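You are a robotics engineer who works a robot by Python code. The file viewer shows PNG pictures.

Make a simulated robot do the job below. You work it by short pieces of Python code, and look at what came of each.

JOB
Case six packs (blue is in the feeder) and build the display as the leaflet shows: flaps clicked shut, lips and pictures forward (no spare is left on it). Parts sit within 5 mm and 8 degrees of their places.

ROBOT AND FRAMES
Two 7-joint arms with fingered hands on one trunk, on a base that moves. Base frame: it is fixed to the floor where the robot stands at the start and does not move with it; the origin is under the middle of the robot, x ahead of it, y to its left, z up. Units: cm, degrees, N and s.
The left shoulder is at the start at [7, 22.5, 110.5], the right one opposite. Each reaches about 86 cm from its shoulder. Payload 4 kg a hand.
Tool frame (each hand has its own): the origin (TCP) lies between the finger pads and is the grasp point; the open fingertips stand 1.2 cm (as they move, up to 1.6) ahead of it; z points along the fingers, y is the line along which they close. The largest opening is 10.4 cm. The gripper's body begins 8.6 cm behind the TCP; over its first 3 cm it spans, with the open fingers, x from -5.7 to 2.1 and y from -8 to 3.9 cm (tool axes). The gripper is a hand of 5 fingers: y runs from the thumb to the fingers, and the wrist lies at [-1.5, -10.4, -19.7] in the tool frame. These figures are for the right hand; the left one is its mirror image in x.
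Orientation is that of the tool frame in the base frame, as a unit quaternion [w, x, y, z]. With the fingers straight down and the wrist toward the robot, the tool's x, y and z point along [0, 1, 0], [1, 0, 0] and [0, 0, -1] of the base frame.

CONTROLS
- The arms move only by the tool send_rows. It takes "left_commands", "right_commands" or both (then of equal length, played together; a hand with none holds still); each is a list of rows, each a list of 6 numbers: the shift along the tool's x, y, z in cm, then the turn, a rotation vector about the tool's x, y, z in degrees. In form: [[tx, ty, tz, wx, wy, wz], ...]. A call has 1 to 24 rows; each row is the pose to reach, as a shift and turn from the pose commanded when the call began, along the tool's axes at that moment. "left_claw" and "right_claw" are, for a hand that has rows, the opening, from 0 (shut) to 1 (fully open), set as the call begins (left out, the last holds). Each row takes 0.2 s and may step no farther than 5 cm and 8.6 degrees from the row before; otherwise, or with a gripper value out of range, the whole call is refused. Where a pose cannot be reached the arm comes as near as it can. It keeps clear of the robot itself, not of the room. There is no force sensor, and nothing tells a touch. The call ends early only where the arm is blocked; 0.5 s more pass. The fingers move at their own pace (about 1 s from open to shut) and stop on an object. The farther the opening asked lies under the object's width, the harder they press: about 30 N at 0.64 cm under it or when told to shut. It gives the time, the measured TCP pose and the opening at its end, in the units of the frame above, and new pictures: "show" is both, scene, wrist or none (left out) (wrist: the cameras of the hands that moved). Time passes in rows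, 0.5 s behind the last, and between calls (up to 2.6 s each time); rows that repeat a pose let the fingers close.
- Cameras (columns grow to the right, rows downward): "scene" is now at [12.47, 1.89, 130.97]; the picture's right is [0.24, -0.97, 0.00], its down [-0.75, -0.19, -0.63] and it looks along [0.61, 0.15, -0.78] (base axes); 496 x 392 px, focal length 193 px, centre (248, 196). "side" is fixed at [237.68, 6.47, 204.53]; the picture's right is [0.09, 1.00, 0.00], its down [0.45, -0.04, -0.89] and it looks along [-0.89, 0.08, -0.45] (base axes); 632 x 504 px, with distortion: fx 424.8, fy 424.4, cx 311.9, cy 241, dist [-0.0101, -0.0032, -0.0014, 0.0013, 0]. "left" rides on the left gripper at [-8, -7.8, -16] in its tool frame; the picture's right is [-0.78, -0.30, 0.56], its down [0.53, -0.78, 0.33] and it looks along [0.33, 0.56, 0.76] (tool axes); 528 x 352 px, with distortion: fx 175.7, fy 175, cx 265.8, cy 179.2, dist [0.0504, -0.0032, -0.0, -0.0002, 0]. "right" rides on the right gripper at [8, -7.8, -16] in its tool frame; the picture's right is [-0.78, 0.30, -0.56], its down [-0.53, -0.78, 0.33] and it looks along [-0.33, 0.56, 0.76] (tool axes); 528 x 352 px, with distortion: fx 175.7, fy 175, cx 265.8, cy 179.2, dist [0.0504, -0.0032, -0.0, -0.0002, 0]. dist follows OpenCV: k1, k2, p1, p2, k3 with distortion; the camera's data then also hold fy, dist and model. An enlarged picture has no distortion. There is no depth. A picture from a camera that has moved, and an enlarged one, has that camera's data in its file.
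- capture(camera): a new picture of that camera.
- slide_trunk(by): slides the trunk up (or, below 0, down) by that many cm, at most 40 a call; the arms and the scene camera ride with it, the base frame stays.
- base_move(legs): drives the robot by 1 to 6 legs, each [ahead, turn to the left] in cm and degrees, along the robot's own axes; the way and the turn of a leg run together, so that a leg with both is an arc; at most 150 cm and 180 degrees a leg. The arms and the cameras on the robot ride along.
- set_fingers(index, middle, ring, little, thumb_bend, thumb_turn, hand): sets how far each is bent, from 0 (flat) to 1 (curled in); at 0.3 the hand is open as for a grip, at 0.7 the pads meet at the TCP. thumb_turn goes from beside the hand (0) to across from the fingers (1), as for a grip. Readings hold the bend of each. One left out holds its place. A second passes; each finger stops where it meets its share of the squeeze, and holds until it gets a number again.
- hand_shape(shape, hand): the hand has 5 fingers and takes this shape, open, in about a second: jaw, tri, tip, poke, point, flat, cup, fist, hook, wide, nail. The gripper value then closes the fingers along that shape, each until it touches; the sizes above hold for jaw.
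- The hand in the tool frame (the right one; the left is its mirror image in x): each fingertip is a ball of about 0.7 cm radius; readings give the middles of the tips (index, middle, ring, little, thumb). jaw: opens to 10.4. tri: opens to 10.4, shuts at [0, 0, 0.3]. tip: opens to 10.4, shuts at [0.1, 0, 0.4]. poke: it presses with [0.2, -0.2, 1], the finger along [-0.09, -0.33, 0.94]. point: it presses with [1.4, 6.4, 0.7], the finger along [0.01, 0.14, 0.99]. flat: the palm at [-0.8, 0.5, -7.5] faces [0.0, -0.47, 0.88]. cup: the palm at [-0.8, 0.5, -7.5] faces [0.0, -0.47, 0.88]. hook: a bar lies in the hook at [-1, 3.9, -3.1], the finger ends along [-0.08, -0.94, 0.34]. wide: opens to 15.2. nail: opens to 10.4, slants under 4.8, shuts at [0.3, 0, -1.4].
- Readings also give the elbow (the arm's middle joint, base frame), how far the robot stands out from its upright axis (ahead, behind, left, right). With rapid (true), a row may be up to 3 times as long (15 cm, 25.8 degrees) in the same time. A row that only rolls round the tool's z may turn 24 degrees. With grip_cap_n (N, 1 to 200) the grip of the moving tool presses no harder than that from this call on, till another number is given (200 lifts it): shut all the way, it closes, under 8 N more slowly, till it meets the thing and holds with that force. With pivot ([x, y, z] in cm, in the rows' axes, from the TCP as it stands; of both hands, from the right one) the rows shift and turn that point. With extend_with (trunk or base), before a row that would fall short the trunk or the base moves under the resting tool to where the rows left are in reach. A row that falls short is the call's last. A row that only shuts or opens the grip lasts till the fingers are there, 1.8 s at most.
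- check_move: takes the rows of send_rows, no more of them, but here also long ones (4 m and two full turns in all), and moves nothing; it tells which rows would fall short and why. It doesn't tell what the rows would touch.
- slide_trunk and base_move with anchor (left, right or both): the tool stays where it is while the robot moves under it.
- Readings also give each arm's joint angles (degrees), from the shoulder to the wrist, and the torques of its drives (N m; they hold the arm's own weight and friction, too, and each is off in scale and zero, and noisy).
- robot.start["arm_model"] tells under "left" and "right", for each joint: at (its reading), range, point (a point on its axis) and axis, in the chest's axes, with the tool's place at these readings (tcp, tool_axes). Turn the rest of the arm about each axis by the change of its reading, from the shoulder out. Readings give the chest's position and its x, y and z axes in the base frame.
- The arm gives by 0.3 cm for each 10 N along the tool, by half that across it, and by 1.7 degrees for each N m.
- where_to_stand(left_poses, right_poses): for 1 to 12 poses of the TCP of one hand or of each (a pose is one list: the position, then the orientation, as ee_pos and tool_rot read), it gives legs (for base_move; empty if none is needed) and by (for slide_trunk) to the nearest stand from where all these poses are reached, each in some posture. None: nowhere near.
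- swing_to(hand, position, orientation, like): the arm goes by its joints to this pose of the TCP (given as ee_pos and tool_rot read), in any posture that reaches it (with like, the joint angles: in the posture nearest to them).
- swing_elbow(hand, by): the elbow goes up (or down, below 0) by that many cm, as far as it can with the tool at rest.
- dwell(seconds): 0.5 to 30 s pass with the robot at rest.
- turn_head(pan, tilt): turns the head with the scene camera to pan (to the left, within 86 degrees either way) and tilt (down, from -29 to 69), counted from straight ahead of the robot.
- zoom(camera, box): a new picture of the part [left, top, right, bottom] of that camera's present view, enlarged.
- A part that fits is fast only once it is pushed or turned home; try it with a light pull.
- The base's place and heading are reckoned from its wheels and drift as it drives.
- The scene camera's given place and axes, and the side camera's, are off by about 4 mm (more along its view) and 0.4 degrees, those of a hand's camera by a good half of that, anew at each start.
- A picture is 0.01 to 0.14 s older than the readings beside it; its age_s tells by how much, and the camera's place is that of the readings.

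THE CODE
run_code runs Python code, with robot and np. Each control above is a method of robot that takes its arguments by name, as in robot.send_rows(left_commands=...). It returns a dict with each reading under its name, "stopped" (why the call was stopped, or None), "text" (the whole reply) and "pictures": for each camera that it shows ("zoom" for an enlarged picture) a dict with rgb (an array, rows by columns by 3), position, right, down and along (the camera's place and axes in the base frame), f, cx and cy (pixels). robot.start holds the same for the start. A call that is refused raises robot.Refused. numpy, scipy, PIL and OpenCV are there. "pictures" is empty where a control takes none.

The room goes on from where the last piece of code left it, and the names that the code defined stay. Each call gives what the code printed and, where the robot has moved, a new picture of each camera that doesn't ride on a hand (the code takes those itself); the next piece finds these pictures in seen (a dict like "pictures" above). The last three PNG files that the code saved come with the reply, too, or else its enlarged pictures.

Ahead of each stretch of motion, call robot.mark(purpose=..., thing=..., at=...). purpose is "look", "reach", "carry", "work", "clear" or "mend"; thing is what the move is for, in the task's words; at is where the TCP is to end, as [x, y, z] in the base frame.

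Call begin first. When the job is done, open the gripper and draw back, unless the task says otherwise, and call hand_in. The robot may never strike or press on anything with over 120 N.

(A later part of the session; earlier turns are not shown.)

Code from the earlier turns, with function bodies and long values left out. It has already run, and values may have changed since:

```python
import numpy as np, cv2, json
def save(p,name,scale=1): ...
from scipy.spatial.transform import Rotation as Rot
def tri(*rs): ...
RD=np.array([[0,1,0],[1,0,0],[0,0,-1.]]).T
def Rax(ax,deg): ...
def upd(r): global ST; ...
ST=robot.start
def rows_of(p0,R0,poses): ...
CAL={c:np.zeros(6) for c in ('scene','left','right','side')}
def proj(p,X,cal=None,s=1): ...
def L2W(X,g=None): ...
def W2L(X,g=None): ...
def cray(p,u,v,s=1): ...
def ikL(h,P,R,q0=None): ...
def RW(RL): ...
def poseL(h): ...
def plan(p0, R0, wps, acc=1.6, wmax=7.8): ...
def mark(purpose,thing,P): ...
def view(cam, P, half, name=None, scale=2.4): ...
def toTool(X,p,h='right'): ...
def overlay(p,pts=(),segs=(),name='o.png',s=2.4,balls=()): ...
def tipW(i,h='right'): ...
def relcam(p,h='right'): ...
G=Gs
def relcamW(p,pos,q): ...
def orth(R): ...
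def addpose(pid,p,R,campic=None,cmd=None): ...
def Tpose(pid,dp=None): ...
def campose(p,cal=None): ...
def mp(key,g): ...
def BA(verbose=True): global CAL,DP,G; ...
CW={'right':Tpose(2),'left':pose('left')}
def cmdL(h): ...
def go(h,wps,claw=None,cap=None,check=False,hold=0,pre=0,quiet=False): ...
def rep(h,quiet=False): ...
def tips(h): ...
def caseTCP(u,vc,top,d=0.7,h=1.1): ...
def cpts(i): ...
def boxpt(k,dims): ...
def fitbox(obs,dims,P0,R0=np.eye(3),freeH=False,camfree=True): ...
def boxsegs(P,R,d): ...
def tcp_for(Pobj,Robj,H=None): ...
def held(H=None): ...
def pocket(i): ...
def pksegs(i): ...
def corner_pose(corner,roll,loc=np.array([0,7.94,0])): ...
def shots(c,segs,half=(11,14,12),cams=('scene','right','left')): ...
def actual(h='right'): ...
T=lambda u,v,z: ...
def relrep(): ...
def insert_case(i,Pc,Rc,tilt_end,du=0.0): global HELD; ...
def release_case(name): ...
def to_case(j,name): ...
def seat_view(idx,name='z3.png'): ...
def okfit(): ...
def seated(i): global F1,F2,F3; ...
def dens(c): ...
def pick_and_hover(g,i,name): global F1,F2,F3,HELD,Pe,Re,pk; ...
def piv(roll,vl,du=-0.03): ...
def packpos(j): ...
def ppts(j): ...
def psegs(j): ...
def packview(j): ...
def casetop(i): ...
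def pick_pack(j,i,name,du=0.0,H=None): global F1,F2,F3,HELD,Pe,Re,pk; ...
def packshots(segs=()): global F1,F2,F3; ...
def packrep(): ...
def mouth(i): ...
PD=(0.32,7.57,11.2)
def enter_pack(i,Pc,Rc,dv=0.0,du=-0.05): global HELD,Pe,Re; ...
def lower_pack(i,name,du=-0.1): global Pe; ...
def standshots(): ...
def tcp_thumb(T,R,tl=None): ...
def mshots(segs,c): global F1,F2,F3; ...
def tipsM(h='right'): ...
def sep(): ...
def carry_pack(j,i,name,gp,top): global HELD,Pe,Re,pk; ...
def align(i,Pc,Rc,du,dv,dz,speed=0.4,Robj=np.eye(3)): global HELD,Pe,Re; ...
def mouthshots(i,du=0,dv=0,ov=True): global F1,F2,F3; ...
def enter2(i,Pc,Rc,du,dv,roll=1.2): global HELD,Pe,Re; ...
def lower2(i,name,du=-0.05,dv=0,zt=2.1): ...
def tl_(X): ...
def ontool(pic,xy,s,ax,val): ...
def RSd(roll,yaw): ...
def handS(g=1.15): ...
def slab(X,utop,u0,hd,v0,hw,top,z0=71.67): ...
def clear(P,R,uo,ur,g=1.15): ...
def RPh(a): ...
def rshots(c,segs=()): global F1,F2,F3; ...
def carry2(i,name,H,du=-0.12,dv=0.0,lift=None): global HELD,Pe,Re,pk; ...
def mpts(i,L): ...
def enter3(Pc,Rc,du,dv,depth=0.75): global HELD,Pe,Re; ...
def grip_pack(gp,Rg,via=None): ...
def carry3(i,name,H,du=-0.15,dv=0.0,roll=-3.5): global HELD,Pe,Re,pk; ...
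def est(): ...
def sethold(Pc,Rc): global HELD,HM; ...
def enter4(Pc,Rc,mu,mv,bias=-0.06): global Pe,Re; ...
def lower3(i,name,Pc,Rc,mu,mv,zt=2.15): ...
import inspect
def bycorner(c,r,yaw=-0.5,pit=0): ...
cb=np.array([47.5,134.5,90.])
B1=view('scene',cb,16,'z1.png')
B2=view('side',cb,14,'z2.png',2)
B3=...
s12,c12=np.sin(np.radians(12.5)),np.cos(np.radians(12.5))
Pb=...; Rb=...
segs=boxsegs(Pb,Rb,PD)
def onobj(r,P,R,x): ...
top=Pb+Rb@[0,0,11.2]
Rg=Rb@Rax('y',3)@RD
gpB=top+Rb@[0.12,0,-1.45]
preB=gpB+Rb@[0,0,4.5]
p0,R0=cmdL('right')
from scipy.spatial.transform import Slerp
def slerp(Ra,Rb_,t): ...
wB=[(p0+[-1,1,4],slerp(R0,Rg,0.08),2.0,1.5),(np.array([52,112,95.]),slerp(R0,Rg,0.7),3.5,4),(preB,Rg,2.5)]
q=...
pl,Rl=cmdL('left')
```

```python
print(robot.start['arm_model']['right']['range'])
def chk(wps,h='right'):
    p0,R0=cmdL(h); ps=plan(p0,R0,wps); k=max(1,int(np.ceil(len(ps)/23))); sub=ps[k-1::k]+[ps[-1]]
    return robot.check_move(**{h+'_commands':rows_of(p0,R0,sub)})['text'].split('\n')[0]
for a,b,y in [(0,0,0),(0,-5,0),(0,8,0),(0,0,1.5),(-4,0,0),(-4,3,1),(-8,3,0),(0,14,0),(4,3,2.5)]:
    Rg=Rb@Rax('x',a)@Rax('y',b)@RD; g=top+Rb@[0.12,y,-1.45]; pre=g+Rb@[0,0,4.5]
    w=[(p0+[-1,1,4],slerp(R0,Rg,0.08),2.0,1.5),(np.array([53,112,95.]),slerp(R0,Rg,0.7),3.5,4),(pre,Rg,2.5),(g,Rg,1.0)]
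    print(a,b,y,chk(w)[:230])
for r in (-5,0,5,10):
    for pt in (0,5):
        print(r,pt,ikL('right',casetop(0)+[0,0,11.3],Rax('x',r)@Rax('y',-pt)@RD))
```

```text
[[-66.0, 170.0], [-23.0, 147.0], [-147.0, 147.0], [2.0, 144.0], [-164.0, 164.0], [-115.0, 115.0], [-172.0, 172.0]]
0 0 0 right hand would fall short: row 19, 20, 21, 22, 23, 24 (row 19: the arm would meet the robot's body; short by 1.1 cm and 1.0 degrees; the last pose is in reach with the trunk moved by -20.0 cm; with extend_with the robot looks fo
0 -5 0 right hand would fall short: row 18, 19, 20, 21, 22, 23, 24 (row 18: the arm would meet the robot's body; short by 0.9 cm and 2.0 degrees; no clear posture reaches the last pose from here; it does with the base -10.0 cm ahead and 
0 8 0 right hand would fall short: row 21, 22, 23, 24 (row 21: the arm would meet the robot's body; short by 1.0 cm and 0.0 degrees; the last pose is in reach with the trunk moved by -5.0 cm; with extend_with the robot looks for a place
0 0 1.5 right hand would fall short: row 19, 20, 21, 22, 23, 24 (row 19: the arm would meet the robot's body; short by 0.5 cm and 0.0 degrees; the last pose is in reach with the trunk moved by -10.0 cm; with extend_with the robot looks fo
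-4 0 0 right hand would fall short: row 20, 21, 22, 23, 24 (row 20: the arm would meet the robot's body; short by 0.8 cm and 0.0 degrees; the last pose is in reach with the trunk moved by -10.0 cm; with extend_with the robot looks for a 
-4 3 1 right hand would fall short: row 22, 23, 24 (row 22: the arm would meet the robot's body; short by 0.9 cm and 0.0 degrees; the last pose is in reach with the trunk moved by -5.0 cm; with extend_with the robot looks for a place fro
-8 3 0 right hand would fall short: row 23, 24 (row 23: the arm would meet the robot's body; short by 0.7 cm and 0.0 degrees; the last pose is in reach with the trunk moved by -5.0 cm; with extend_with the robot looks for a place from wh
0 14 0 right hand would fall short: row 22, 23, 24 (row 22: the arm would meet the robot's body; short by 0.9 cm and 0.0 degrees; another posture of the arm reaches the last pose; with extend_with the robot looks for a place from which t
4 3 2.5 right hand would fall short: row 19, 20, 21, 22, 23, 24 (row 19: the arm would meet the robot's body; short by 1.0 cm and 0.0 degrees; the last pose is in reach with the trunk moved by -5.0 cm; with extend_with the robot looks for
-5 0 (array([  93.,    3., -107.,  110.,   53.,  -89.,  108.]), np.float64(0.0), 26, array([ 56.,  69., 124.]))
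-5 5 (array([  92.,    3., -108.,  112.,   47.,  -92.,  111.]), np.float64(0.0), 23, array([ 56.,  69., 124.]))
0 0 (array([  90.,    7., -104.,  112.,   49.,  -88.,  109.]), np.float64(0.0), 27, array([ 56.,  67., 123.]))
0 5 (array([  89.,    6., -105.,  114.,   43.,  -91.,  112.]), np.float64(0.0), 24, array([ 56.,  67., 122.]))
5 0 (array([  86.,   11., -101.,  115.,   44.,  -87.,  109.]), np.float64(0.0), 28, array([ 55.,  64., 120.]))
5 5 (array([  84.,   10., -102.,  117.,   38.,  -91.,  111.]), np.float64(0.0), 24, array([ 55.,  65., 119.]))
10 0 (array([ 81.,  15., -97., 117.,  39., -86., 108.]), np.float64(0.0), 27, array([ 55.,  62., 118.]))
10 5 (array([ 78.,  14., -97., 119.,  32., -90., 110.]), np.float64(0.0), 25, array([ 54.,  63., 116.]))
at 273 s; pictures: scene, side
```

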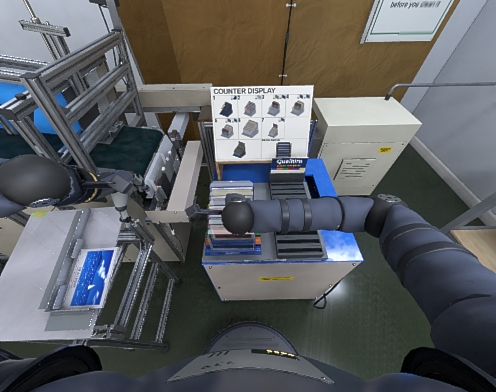

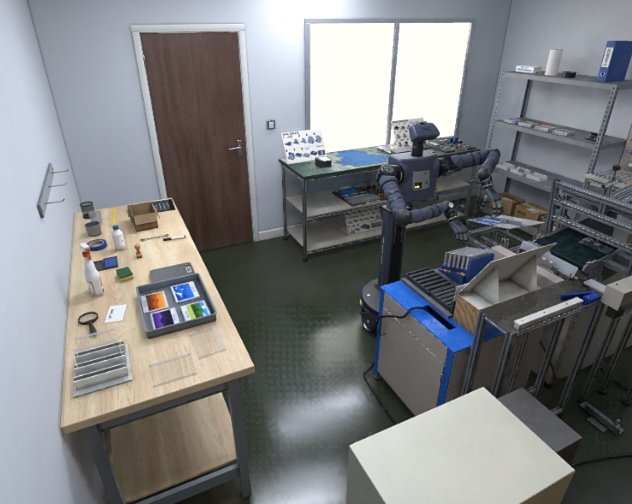

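```python
print(G); print(ST['robot x, y, heading'])
Bs=W2L(np.r_[ST['robot x, y, heading'][:2],0]); print(Bs)
def rotw(w,th): 
    Q=Rax('z',-th); return [(Q@(np.array(x[0],float)-Bs)+Bs,Q@x[1])+tuple(x[2:]) for x in w]
for th in (12,18,24):
    Rg=Rb@Rax('x',4)@Rax('y',0)@RD; g=top+Rb@[0.12,0,-1.45]; pre=g+Rb@[0,0,4.5]
    w=[(pre,Rg,2.5),(g,Rg,1.0),(g+Rb@[0,0,3],Rg,1.0),(np.array([50,120,103.]),slerp(Rg,RD,0.5),3.0),(casetop(0)+[0,0,12],Rax('x',0)@RD,3.0),(casetop(0)+[0,0,2],RD,3.0)]
    print(th,chk(rotw(w,th))[:200])
    for x in rotw(w,th): print('   ',ikL('right',x[0],x[1]))
```

```text
{'psi': np.float64(19.87295371785436), 'u0': np.float64(60.64934736225119), 'v0': np.float64(97.79271414317813), 'pitch': np.float64(3.312576225285911), 'rise': np.float64(1.1872833920901473), 'z0': np.float64(75.30915044402117), 'hw': np.float64(8.14661622723938), 'hd': np.float64(0.7899655395347945), 'zl': np.float64(72.78071500549181), 'lvi': np.float64(8.716103114800298), 'lvo': np.float64(10.701781776484), 'lu': np.float64(1.4456054167176502), 'wz': np.float64(88.82261047511487), 'wf': np.float64(79.02066671573363), 'wb': np.float64(80.59549830518202), 'ww': np.float64(8.535402153645247), 'cu0': np.float64(59.20312527278474), 'cv0': np.float64(72.5491761664676), 'cp': np.float64(3.5942184112198015), 'cz': np.float64(83.3512623085394), 'chw': np.float64(7.944244957574423), 'chd': np.float64(0.6720649539790937), 'fu': np.float64(2.129432268454625), 'fz': np.float64(83.52193067516986), 'pu0': np.float64(80.76812298790671), 'pp': np.float64(2.9961829763322974), 'pz': np.float64(82.87297357539688), 'phw': np.float64(7.574863307374484), 'phd': np.float64(0.3189522902125532), 'pv0': np.float64(72.53586967786855), 'hu': np.float64(95.9768349421851), 'hz': np.float64(88.19652870612025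), 'hhw': np.float64(8.006293261802345), 'hv0': np.float64(72.57802268509514)}
[-15.77, 92.43, 18.3]
[16.59 92.29  0.  ]
12 right hand would fall short: row 10, 11, 12 (row 10: the arm would meet the robot's body; short by 1.6 cm and 0.0 degrees; another posture of the arm reaches the last pose; with extend_with the robot 
    (array([  4., -13., -55.,  99.,   6., -62., 151.]), np.float64(0.0), 10, array([26., 78., 91.]))
    (array([  9., -17., -58.,  89.,   5., -58., 156.]), np.float64(0.0), 6, array([29., 81., 93.]))
    (array([  6., -14., -56.,  96.,   5., -61., 152.]), np.float64(0.0), 9, array([27., 79., 92.]))
    (array([ 80.,  -3., -84., 105.,  59., -88., 158.]), np.float64(0.0), 14, array([ 55.,  73., 117.]))
    (array([  94.,   19., -108.,  122.,   51.,  -90.,  118.]), np.float64(0.0), 22, array([ 54.,  60., 125.]))
    (array([ 67.,  22., -99., 115.,  28., -95., 108.]), np.float64(0.0), 20, array([ 51.,  58., 111.]))
18 right hand would fall short: row 11 (row 11: the arm would meet the robot's body; short by 0.9 cm and 0.0 degrees; another posture of the arm reaches the last pose; with extend_with the robot looks fo
    (array([  1., -11., -50., 103.,   3., -63., 151.]), np.float64(0.0), 12, array([25., 77., 91.]))
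    (array([  7., -15., -53.,  93.,   2., -59., 156.]), np.float64(0.0), 8, array([28., 80., 92.]))
    (array([  3., -12., -51., 100.,   3., -62., 153.]), np.float64(0.0), 11, array([26., 78., 91.]))
    (array([ 78.,   3., -82., 110.,  58., -91., 162.]), np.float64(0.0), 10, array([ 55.,  69., 117.]))
    (array([  95.,   26., -109.,  127.,   51.,  -93.,  122.]), np.float64(0.0), 17, array([ 53.,  56., 125.]))
    (array([ 66.,  28., -99., 120.,  27., -97., 111.]), np.float64(0.0), 18, array([ 50.,  55., 111.]))
24 every row is in reach
    (array([ -1., -10., -45., 107.,   1., -63., 151.]), np.float64(0.0), 13, array([24., 77., 91.]))
    (array([  4., -13., -48.,  98.,  -0., -60., 156.]), np.float64(0.0), 10, array([27., 79., 92.]))
    (array([  1., -11., -46., 104.,   1., -62., 153.]), np.float64(0.0), 12, array([25., 77., 91.]))
    (array([ 77.,   9., -80., 115.,  57., -94., 165.]), np.float64(0.0), 7, array([ 55.,  66., 116.]))
    (array([  95.,   33., -110.,  132.,   50.,  -95.,  125.]), np.float64(0.0), 12, array([ 51.,  53., 125.]))
    (array([ 64.,  35., -98., 124.,  26., -99., 114.]), np.float64(0.0), 16, array([ 48.,  52., 111.]))
at 273 s; pictures: scene, side
```

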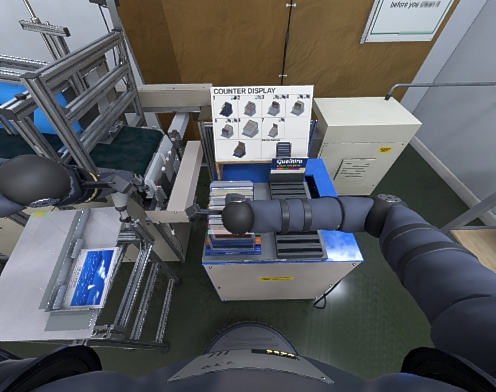

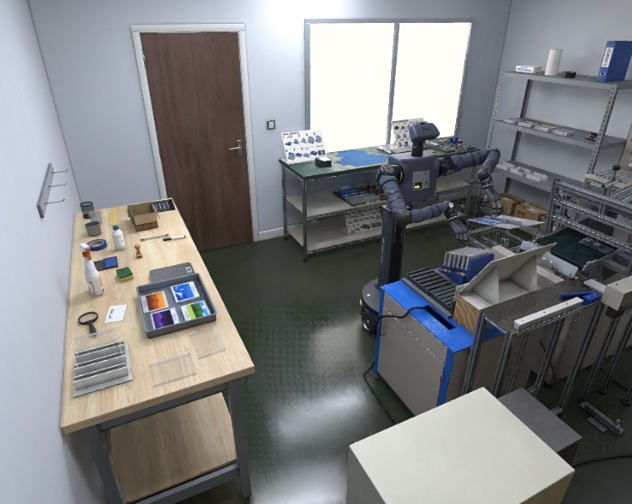

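```python
th=28
Rg=Rb@Rax('x',2)@Rax('y',3)@RD; g=top+Rb@[0.12,0,-1.45]; pre=g+Rb@[0,0,4.5]
w=[(pre,Rg,2.5),(g,Rg,1.0),(g+Rb@[0,0,3],Rg,1.0),(np.array([50,116,99.]),slerp(Rg,RD,0.5),3.0),(casetop(0)+[0,0,12],Rax('x',-3)@RD,3.0),(casetop(0)+[0,0,2],RD,3.0)]
t=chk(rotw(w,th)); print(t)
print(chk(rotw([(np.array([96.2,72.6,87.]),RPh(15),3.0),(np.array([79.8,97.8,98.]),RPh(15),3.0)],th)))
print(W2L(ST['left_elbow']) if 'left_elbow' in ST else [k for k in ST if 'elbow' in k])
REF={'stand':view('scene',np.array([70,97.8,78.]),16),'rack':view('scene',np.array([70,72.5,75.]),18),'blue':B1,'hdr':view('scene',np.array([96,72.5,84.]),14)}
if 'every row' in t:
    Q=Rax('z',th); mark('reach','blue pack',Q@(cmdL('right')[0]-Bs)+Bs)
    h0=np.array(ST['robot x, y, heading'])
    r=upd(robot.base_move(legs=[[0,th]])); print(r['stopped'],ST['robot x, y, heading'],ST['chest position'])
    h1=np.array(ST['robot x, y, heading']); Qw=Rax('z',h1[2]-h0[2])
    for h in('left','right'):
        CW[h]=(Qw@(CW[h][0]-[h0[0],h0[1],0])+[h1[0],h1[1],0],Qw@CW[h][1]); rep(h)
    save(REF['stand'],'z1.png',2); N1=view('scene',np.array([70,97.8,78.]),16,'z2.png',2); N2=view('scene',cb,16,'z3.png')
```

```text
every row is in reach
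every row is in reach
[ 30.88 146.52 128.18]
None [-16.02, 92.59, 46.6] [-15.87, 92.44, 123.12]
t=274.6 left cmd [ 40.97 137.37 104.17] err [ 0.29 -0.34 -0.1   0.    0.   -0.23] gap 10.34 q [-37, 101, 35, 140, 60, -63, 66] chest 123.12
t=274.6 right cmd [ 55.63 119.78  90.85] err [ 0.29 -0.47 -0.17 -0.05 -0.06 -0.14] gap 1.17 q [63, 14, -89, 110, 21, -89, 97] chest 123.12
at 275 s; pictures: scene, side, z1.png, z2.png, z3.png
```

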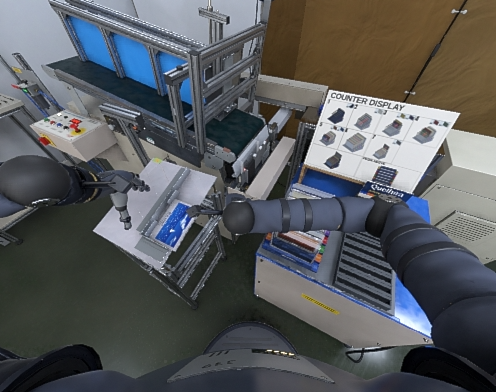

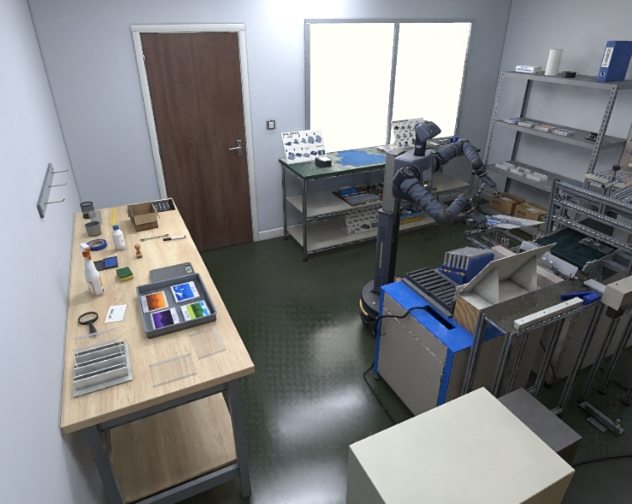

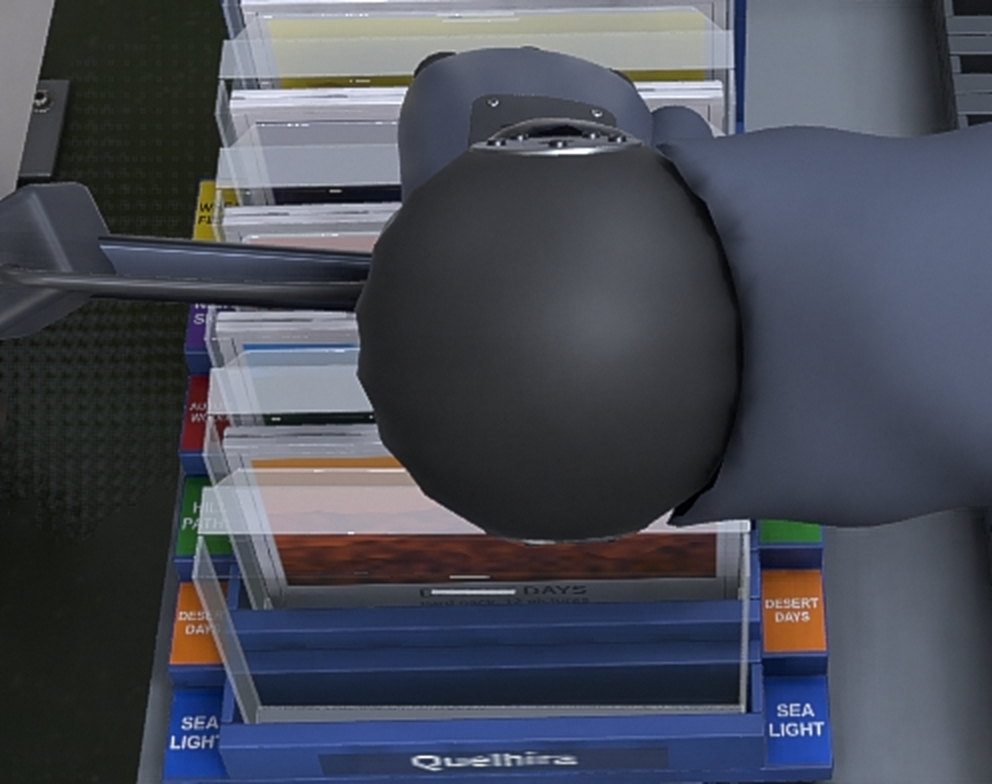

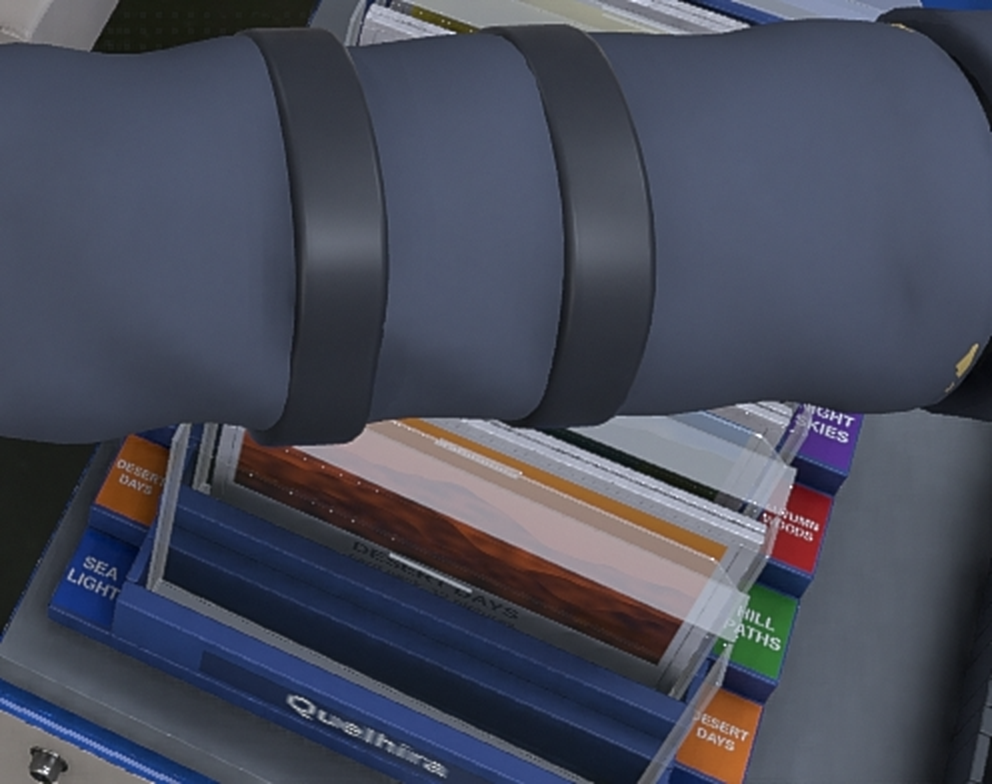

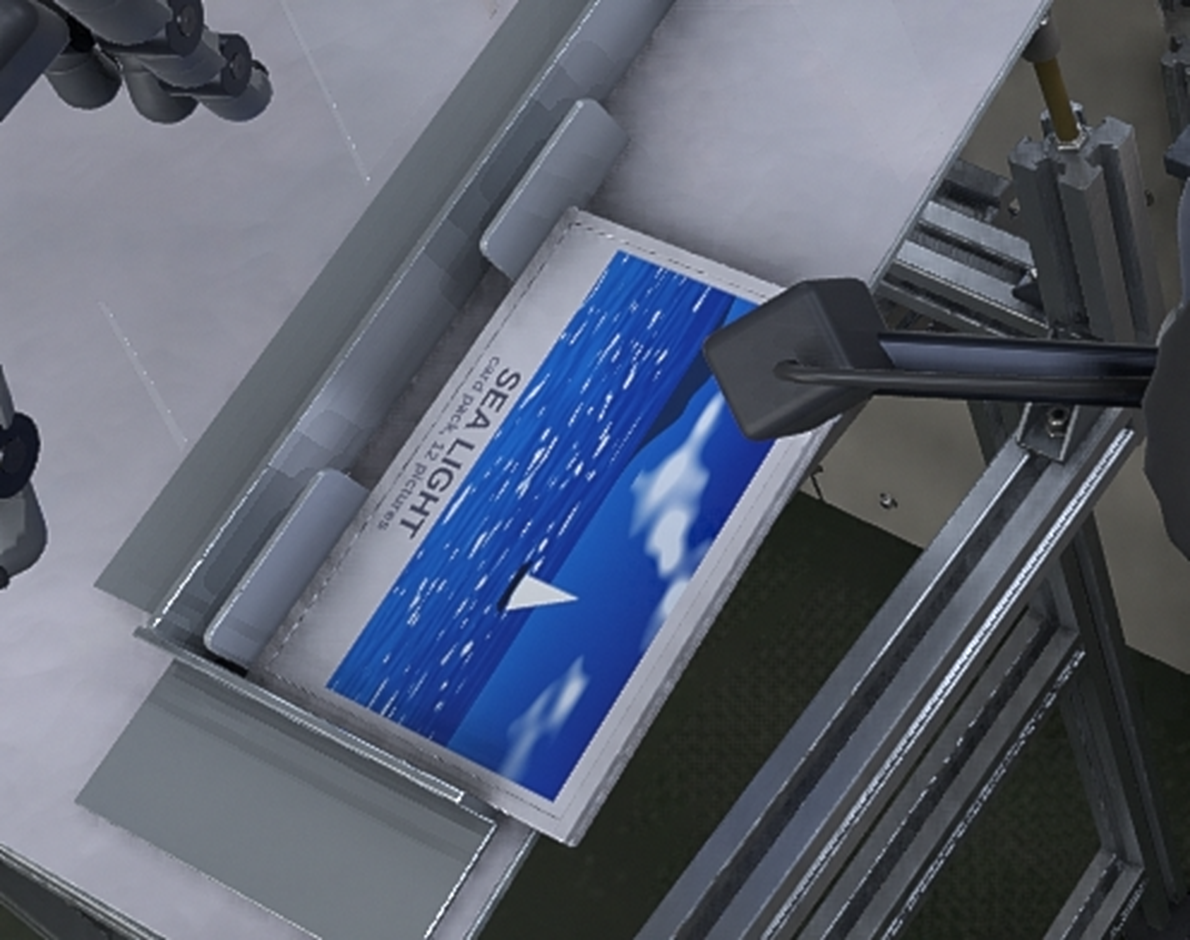

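```python
Q=Rax('z',28.2)
p,R=poseL('right'); CW['right']=(L2W(p-Q@[0.11,-0.04,-0.08]),RW(Rot.from_rotvec(np.radians(Q@[-0.25,-0.04,-0.24])).as_matrix().T@R))
p,R=poseL('left'); CW['left']=(L2W(p),RW(R))
def ortho(p,P0,a,b,ha,hb,res=0.03):
    A,Bq=np.meshgrid(np.arange(-ha,ha,res),np.arange(-hb,hb,res)); X=P0+A.reshape(-1,1)*a+Bq.reshape(-1,1)*b
    uv=proj(p,L2W(X)).astype(np.float32); return cv2.remap(p['rgb'],uv[:,0].reshape(A.shape),uv[:,1].reshape(A.shape),cv2.INTER_CUBIC)
def reg(p1,p2,P0,a,b,ha,hb,m=0.9,res=0.03):
    a=np.array(a,float);b=np.array(b,float)
    T=ortho(p1,P0,a,b,ha,hb,res); I=ortho(p2,P0,a,b,ha+m,hb+m,res)
    c=cv2.matchTemplate(I,T,cv2.TM_CCOEFF_NORMED); j,i=np.unravel_index(c.argmax(),c.shape)
    return (i*res-m)*a+(j*res-m)*b,c.max(),T,I
N1=view('scene',np.array([64,97.8,76.]),16); N3=view('scene',np.array([70,72.5,75.]),18)
obs=[]
for y,z in ((-3,5),(-4,8),(2,2),(0,8),(4,4)):
    P0=Pb+Rb@[-0.32,y,z]; d,c,_,_=reg(B1,N2,P0,Rb[:,1],Rb[:,2],1.8,1.8); print('blue',P0,d,round(float(c),2)); obs.append((P0,d,c))
for i,s in ((0,1),(1,1),(1,-1),(0,-1)):
    P0=np.array([G['u0']+G['pitch']*i,G['v0']+s*9.9,G['zl']+G['rise']*i]); d,c,_,_=reg(REF['stand'],N1,P0,[1,0,0],[0,1,0],1.0,0.9); print('label',P0,d,round(float(c),2)); obs.append((P0,d,c))
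save(N1,'z1.png',2)
```

```text
blue [ 43.61 135.44  88.72] [ 0.03 -0.03  0.01] 0.98
blue [ 42.65 132.43  88.75] [ 0.03 -0.03  0.01] 1.0
blue [ 48.46 138.55  89.59] [ 0.03 -0.03  0.01] 0.99
blue [ 46.55 132.53  89.65] [ 0.03 -0.03  0.01] 1.0
blue [ 50.42 136.61  90.21] [ 0.03 -0.03  0.01] 0.97
label [ 60.65 107.69  72.78] [ 0.09 -0.03  0.  ] 0.92
label [ 63.96 107.69  73.97] [ 0.09 -0.03  0.  ] 0.66
label [63.96 87.89 73.97] [ 0.09 -0.06  0.  ] 0.91
label [60.65 87.89 72.78] [ 0.09 -0.06  0.  ] 0.96
at 275 s; pictures: z1.png
```

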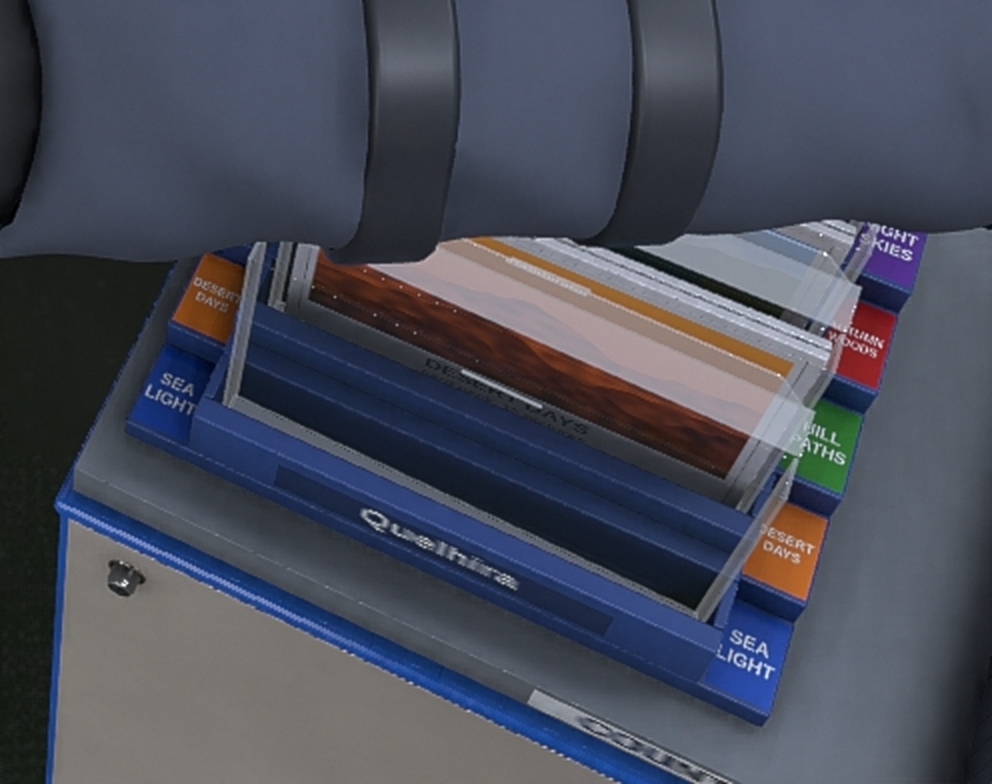

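```python
for k in ('u0','wf','wb','cu0','pu0','hu'): G[k]+=0.08
for k in ('v0','cv0','pv0','hv0'): G[k]-=0.04
f=B2; Rs_=orth(np.array([f['right'],f['down'],f['along']],float).T); CAL['side']=np.array(CAL['side'],float); CAL['side'][:3]+=Rs_.T@L2W([0.08,-0.04,0])
Pb=Pb+[0.03,-0.03,0]; topB=Pb+Rb@[0,0,11.2]
Rg=Rb@Rax('x',2)@Rax('y',3)@RD; gpB=topB+Rb@[0.12,0,-1.45]; preB=gpB+Rb@[0,0,4.0]
p0,R0=cmdL('right')
w=[(np.array([48.5,122.0,90.5]),slerp(R0,Rg,0.85),3.0,2.0),(preB,Rg,1.5)]
print(chk(w+[(gpB,Rg,1.0)]))
if go('right',w+[(gpB,Rg,1.0)],check=True):
    mark('reach','blue pack',gpB)
    go('right',w,claw=0.3)
    segs=boxsegs(Pb,Rb,PD)
    K1=view('right',topB,12); K2=view('left',topB,12); K3=view('side',topB,12)
    tp=tipsM(); print(tp if not isinstance(tp,np.ndarray) else (tp-topB)@Rb)
    overlay(K1,segs=segs,name='z1.png'); overlay(K2,segs=segs,name='z2.png'); overlay(K3,segs=segs,name='z3.png',s=2)
```

```text
every row is in reach
23 rows; every row is in reach
t=278.9 right cmd [ 46.71 126.73  89.71] err [ 0.28  0.08 -0.12 -0.36 -0.06 -0.31] gap 3.07 q [8, 2, -52, 108, 6, -59, 166] chest 123.12
[[ 2.53  1.19  2.  ]
 [ 2.57 -0.54  1.92]
 [-0.18 -2.41  7.94]
 [-0.28 -3.59  8.59]
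 [-2.06  0.28  2.25]]
at 279 s; pictures: scene, side, z1.png, z2.png, z3.png
```

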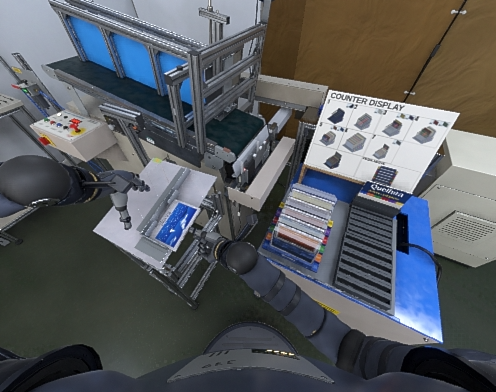

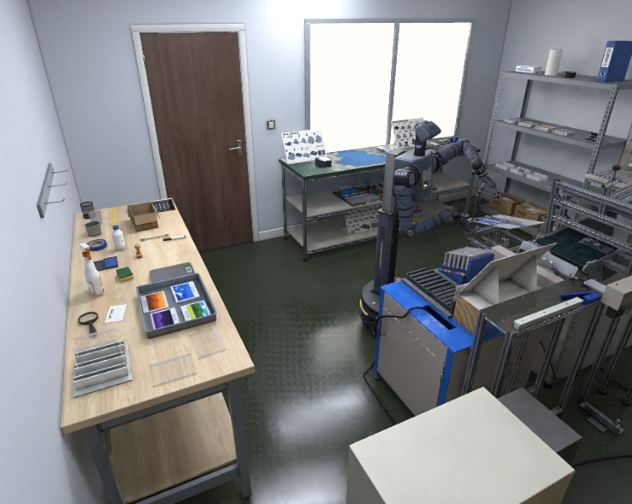

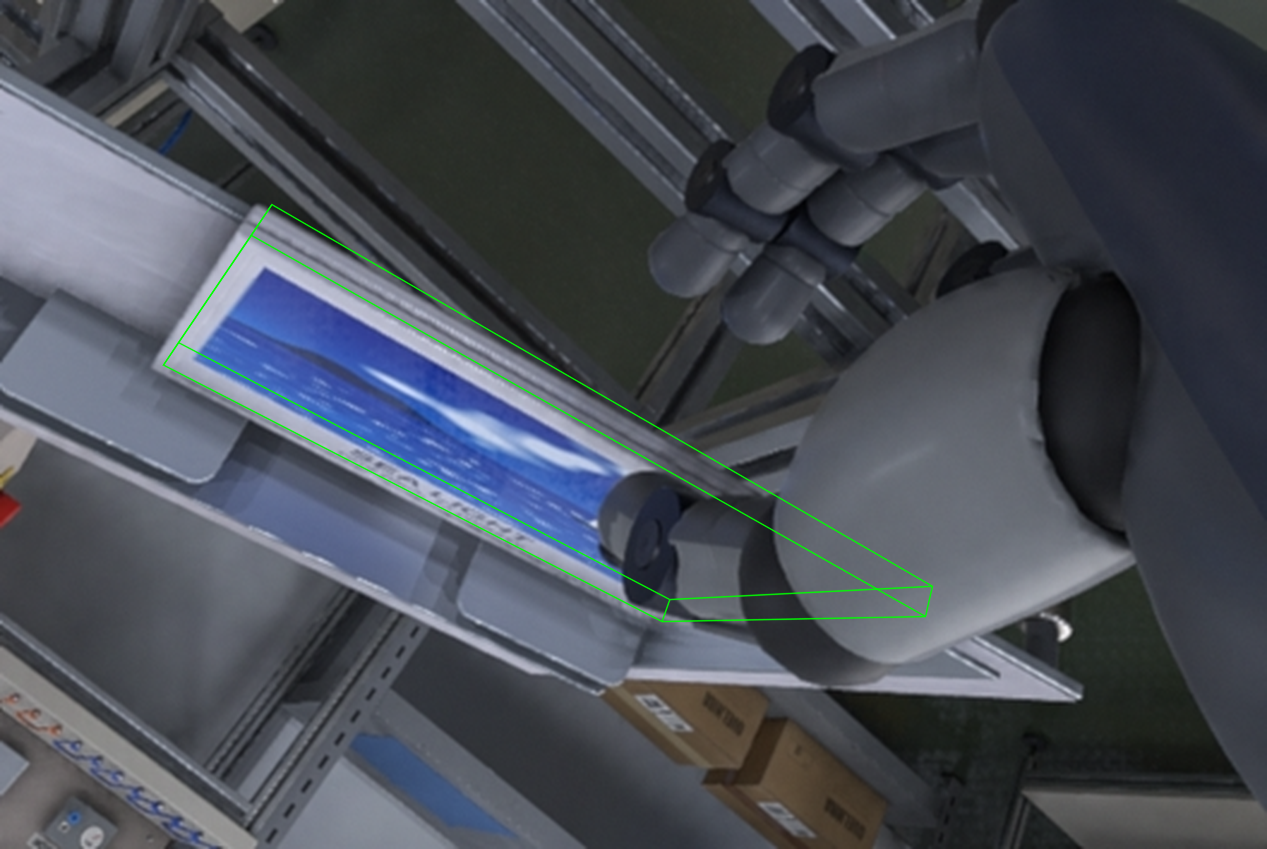

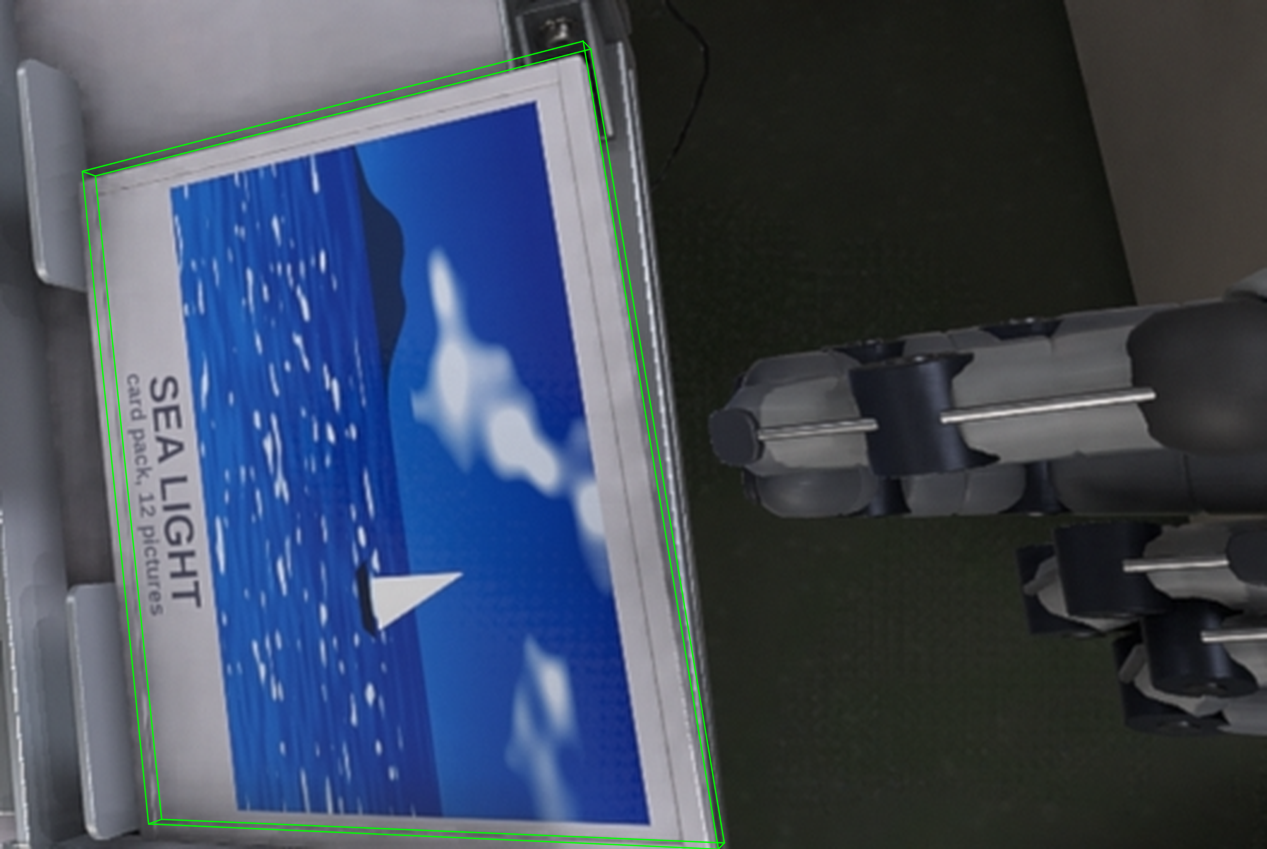

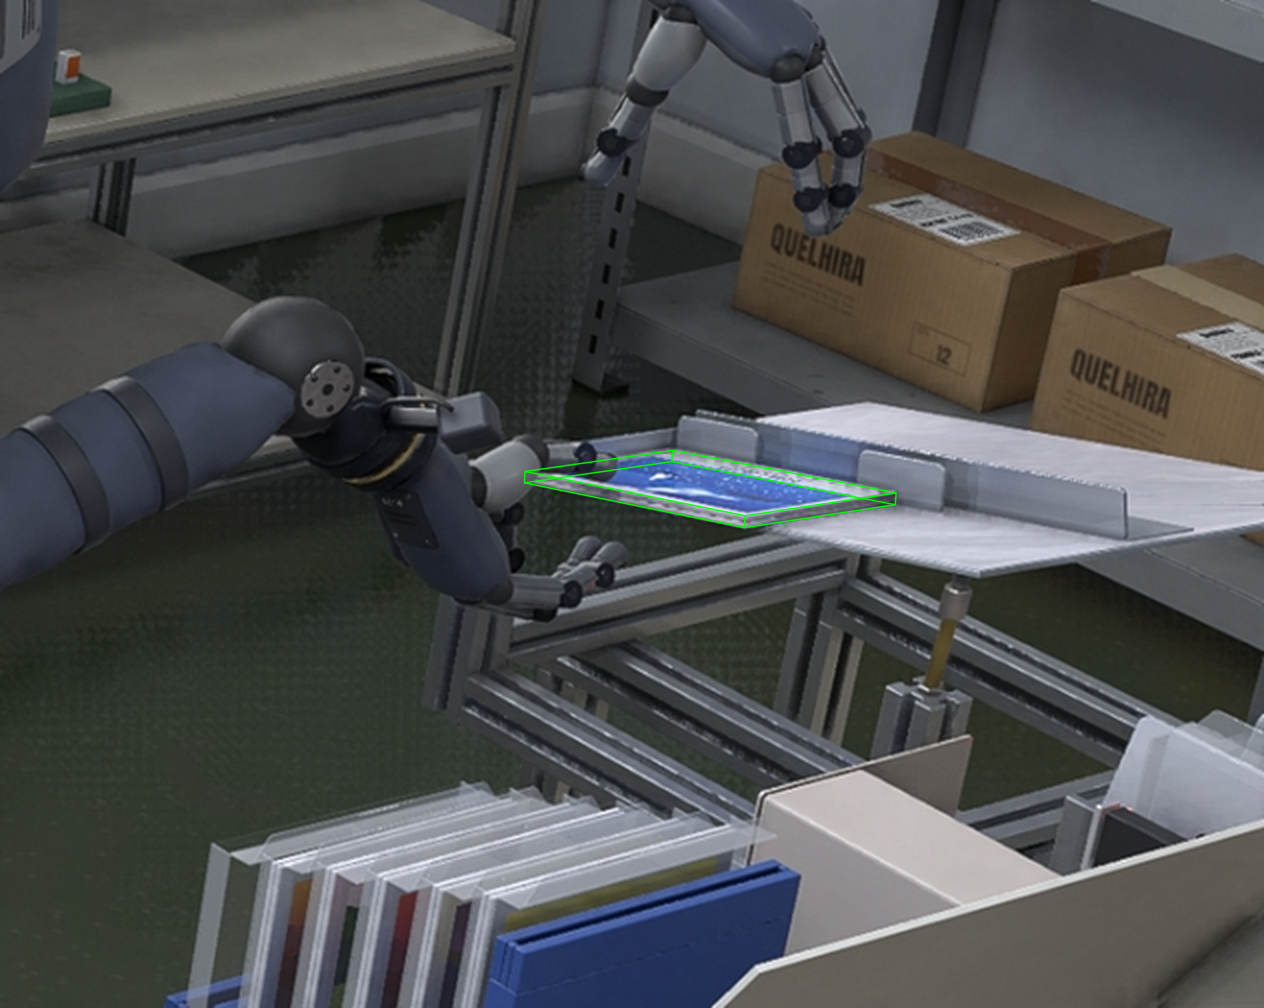

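```python
gpB2=gpB+Rb@[-0.1,-0.25,0.0]
go('right',[(gpB2,Rg,1.0)])
print((tipsM()-topB)@Rb)
go('right',[],claw=0.0,cap=5,hold=6)
print(sep(),(tipsM()-topB)@Rb)
K1=view('right',topB,12,'z1.png'); K2=view('left',topB,12,'z2.png'); K3=view('side',topB,12,'z3.png',2)
```

```text
t=280.2 right cmd [ 46.42 130.72  89.41] err [ 0.36  0.01 -0.06 -0.36 -0.06 -0.31] gap 3.07 q [13, -2, -55, 100, 5, -57, 170] chest 123.11
[[ 2.4   1.03 -1.93]
 [ 2.44 -0.7  -2.01]
 [-0.32 -2.57  4.01]
 [-0.41 -3.75  4.66]
 [-2.19  0.13 -1.68]]
t=286.7 right cmd [ 46.42 130.72  89.41] err [ 0.38  0.02 -0.1  -0.49 -0.2  -0.15] gap 1.01 q [13, -2, -55, 100, 5, -57, 170] chest 123.11
(np.float64(2.76), [[0.87, 1.31, 0.42], [-0.87, 1.32, 0.4], [-0.12, -1.45, 0.21]]) [[ 1.49  0.98 -1.92]
 [ 1.51 -0.76 -1.96]
 [-0.04 -2.59  4.84]
 [-0.09 -3.84  5.29]
 [-1.25 -0.03 -1.63]]
at 290 s; pictures: scene, side, z1.png, z2.png, z3.png
```

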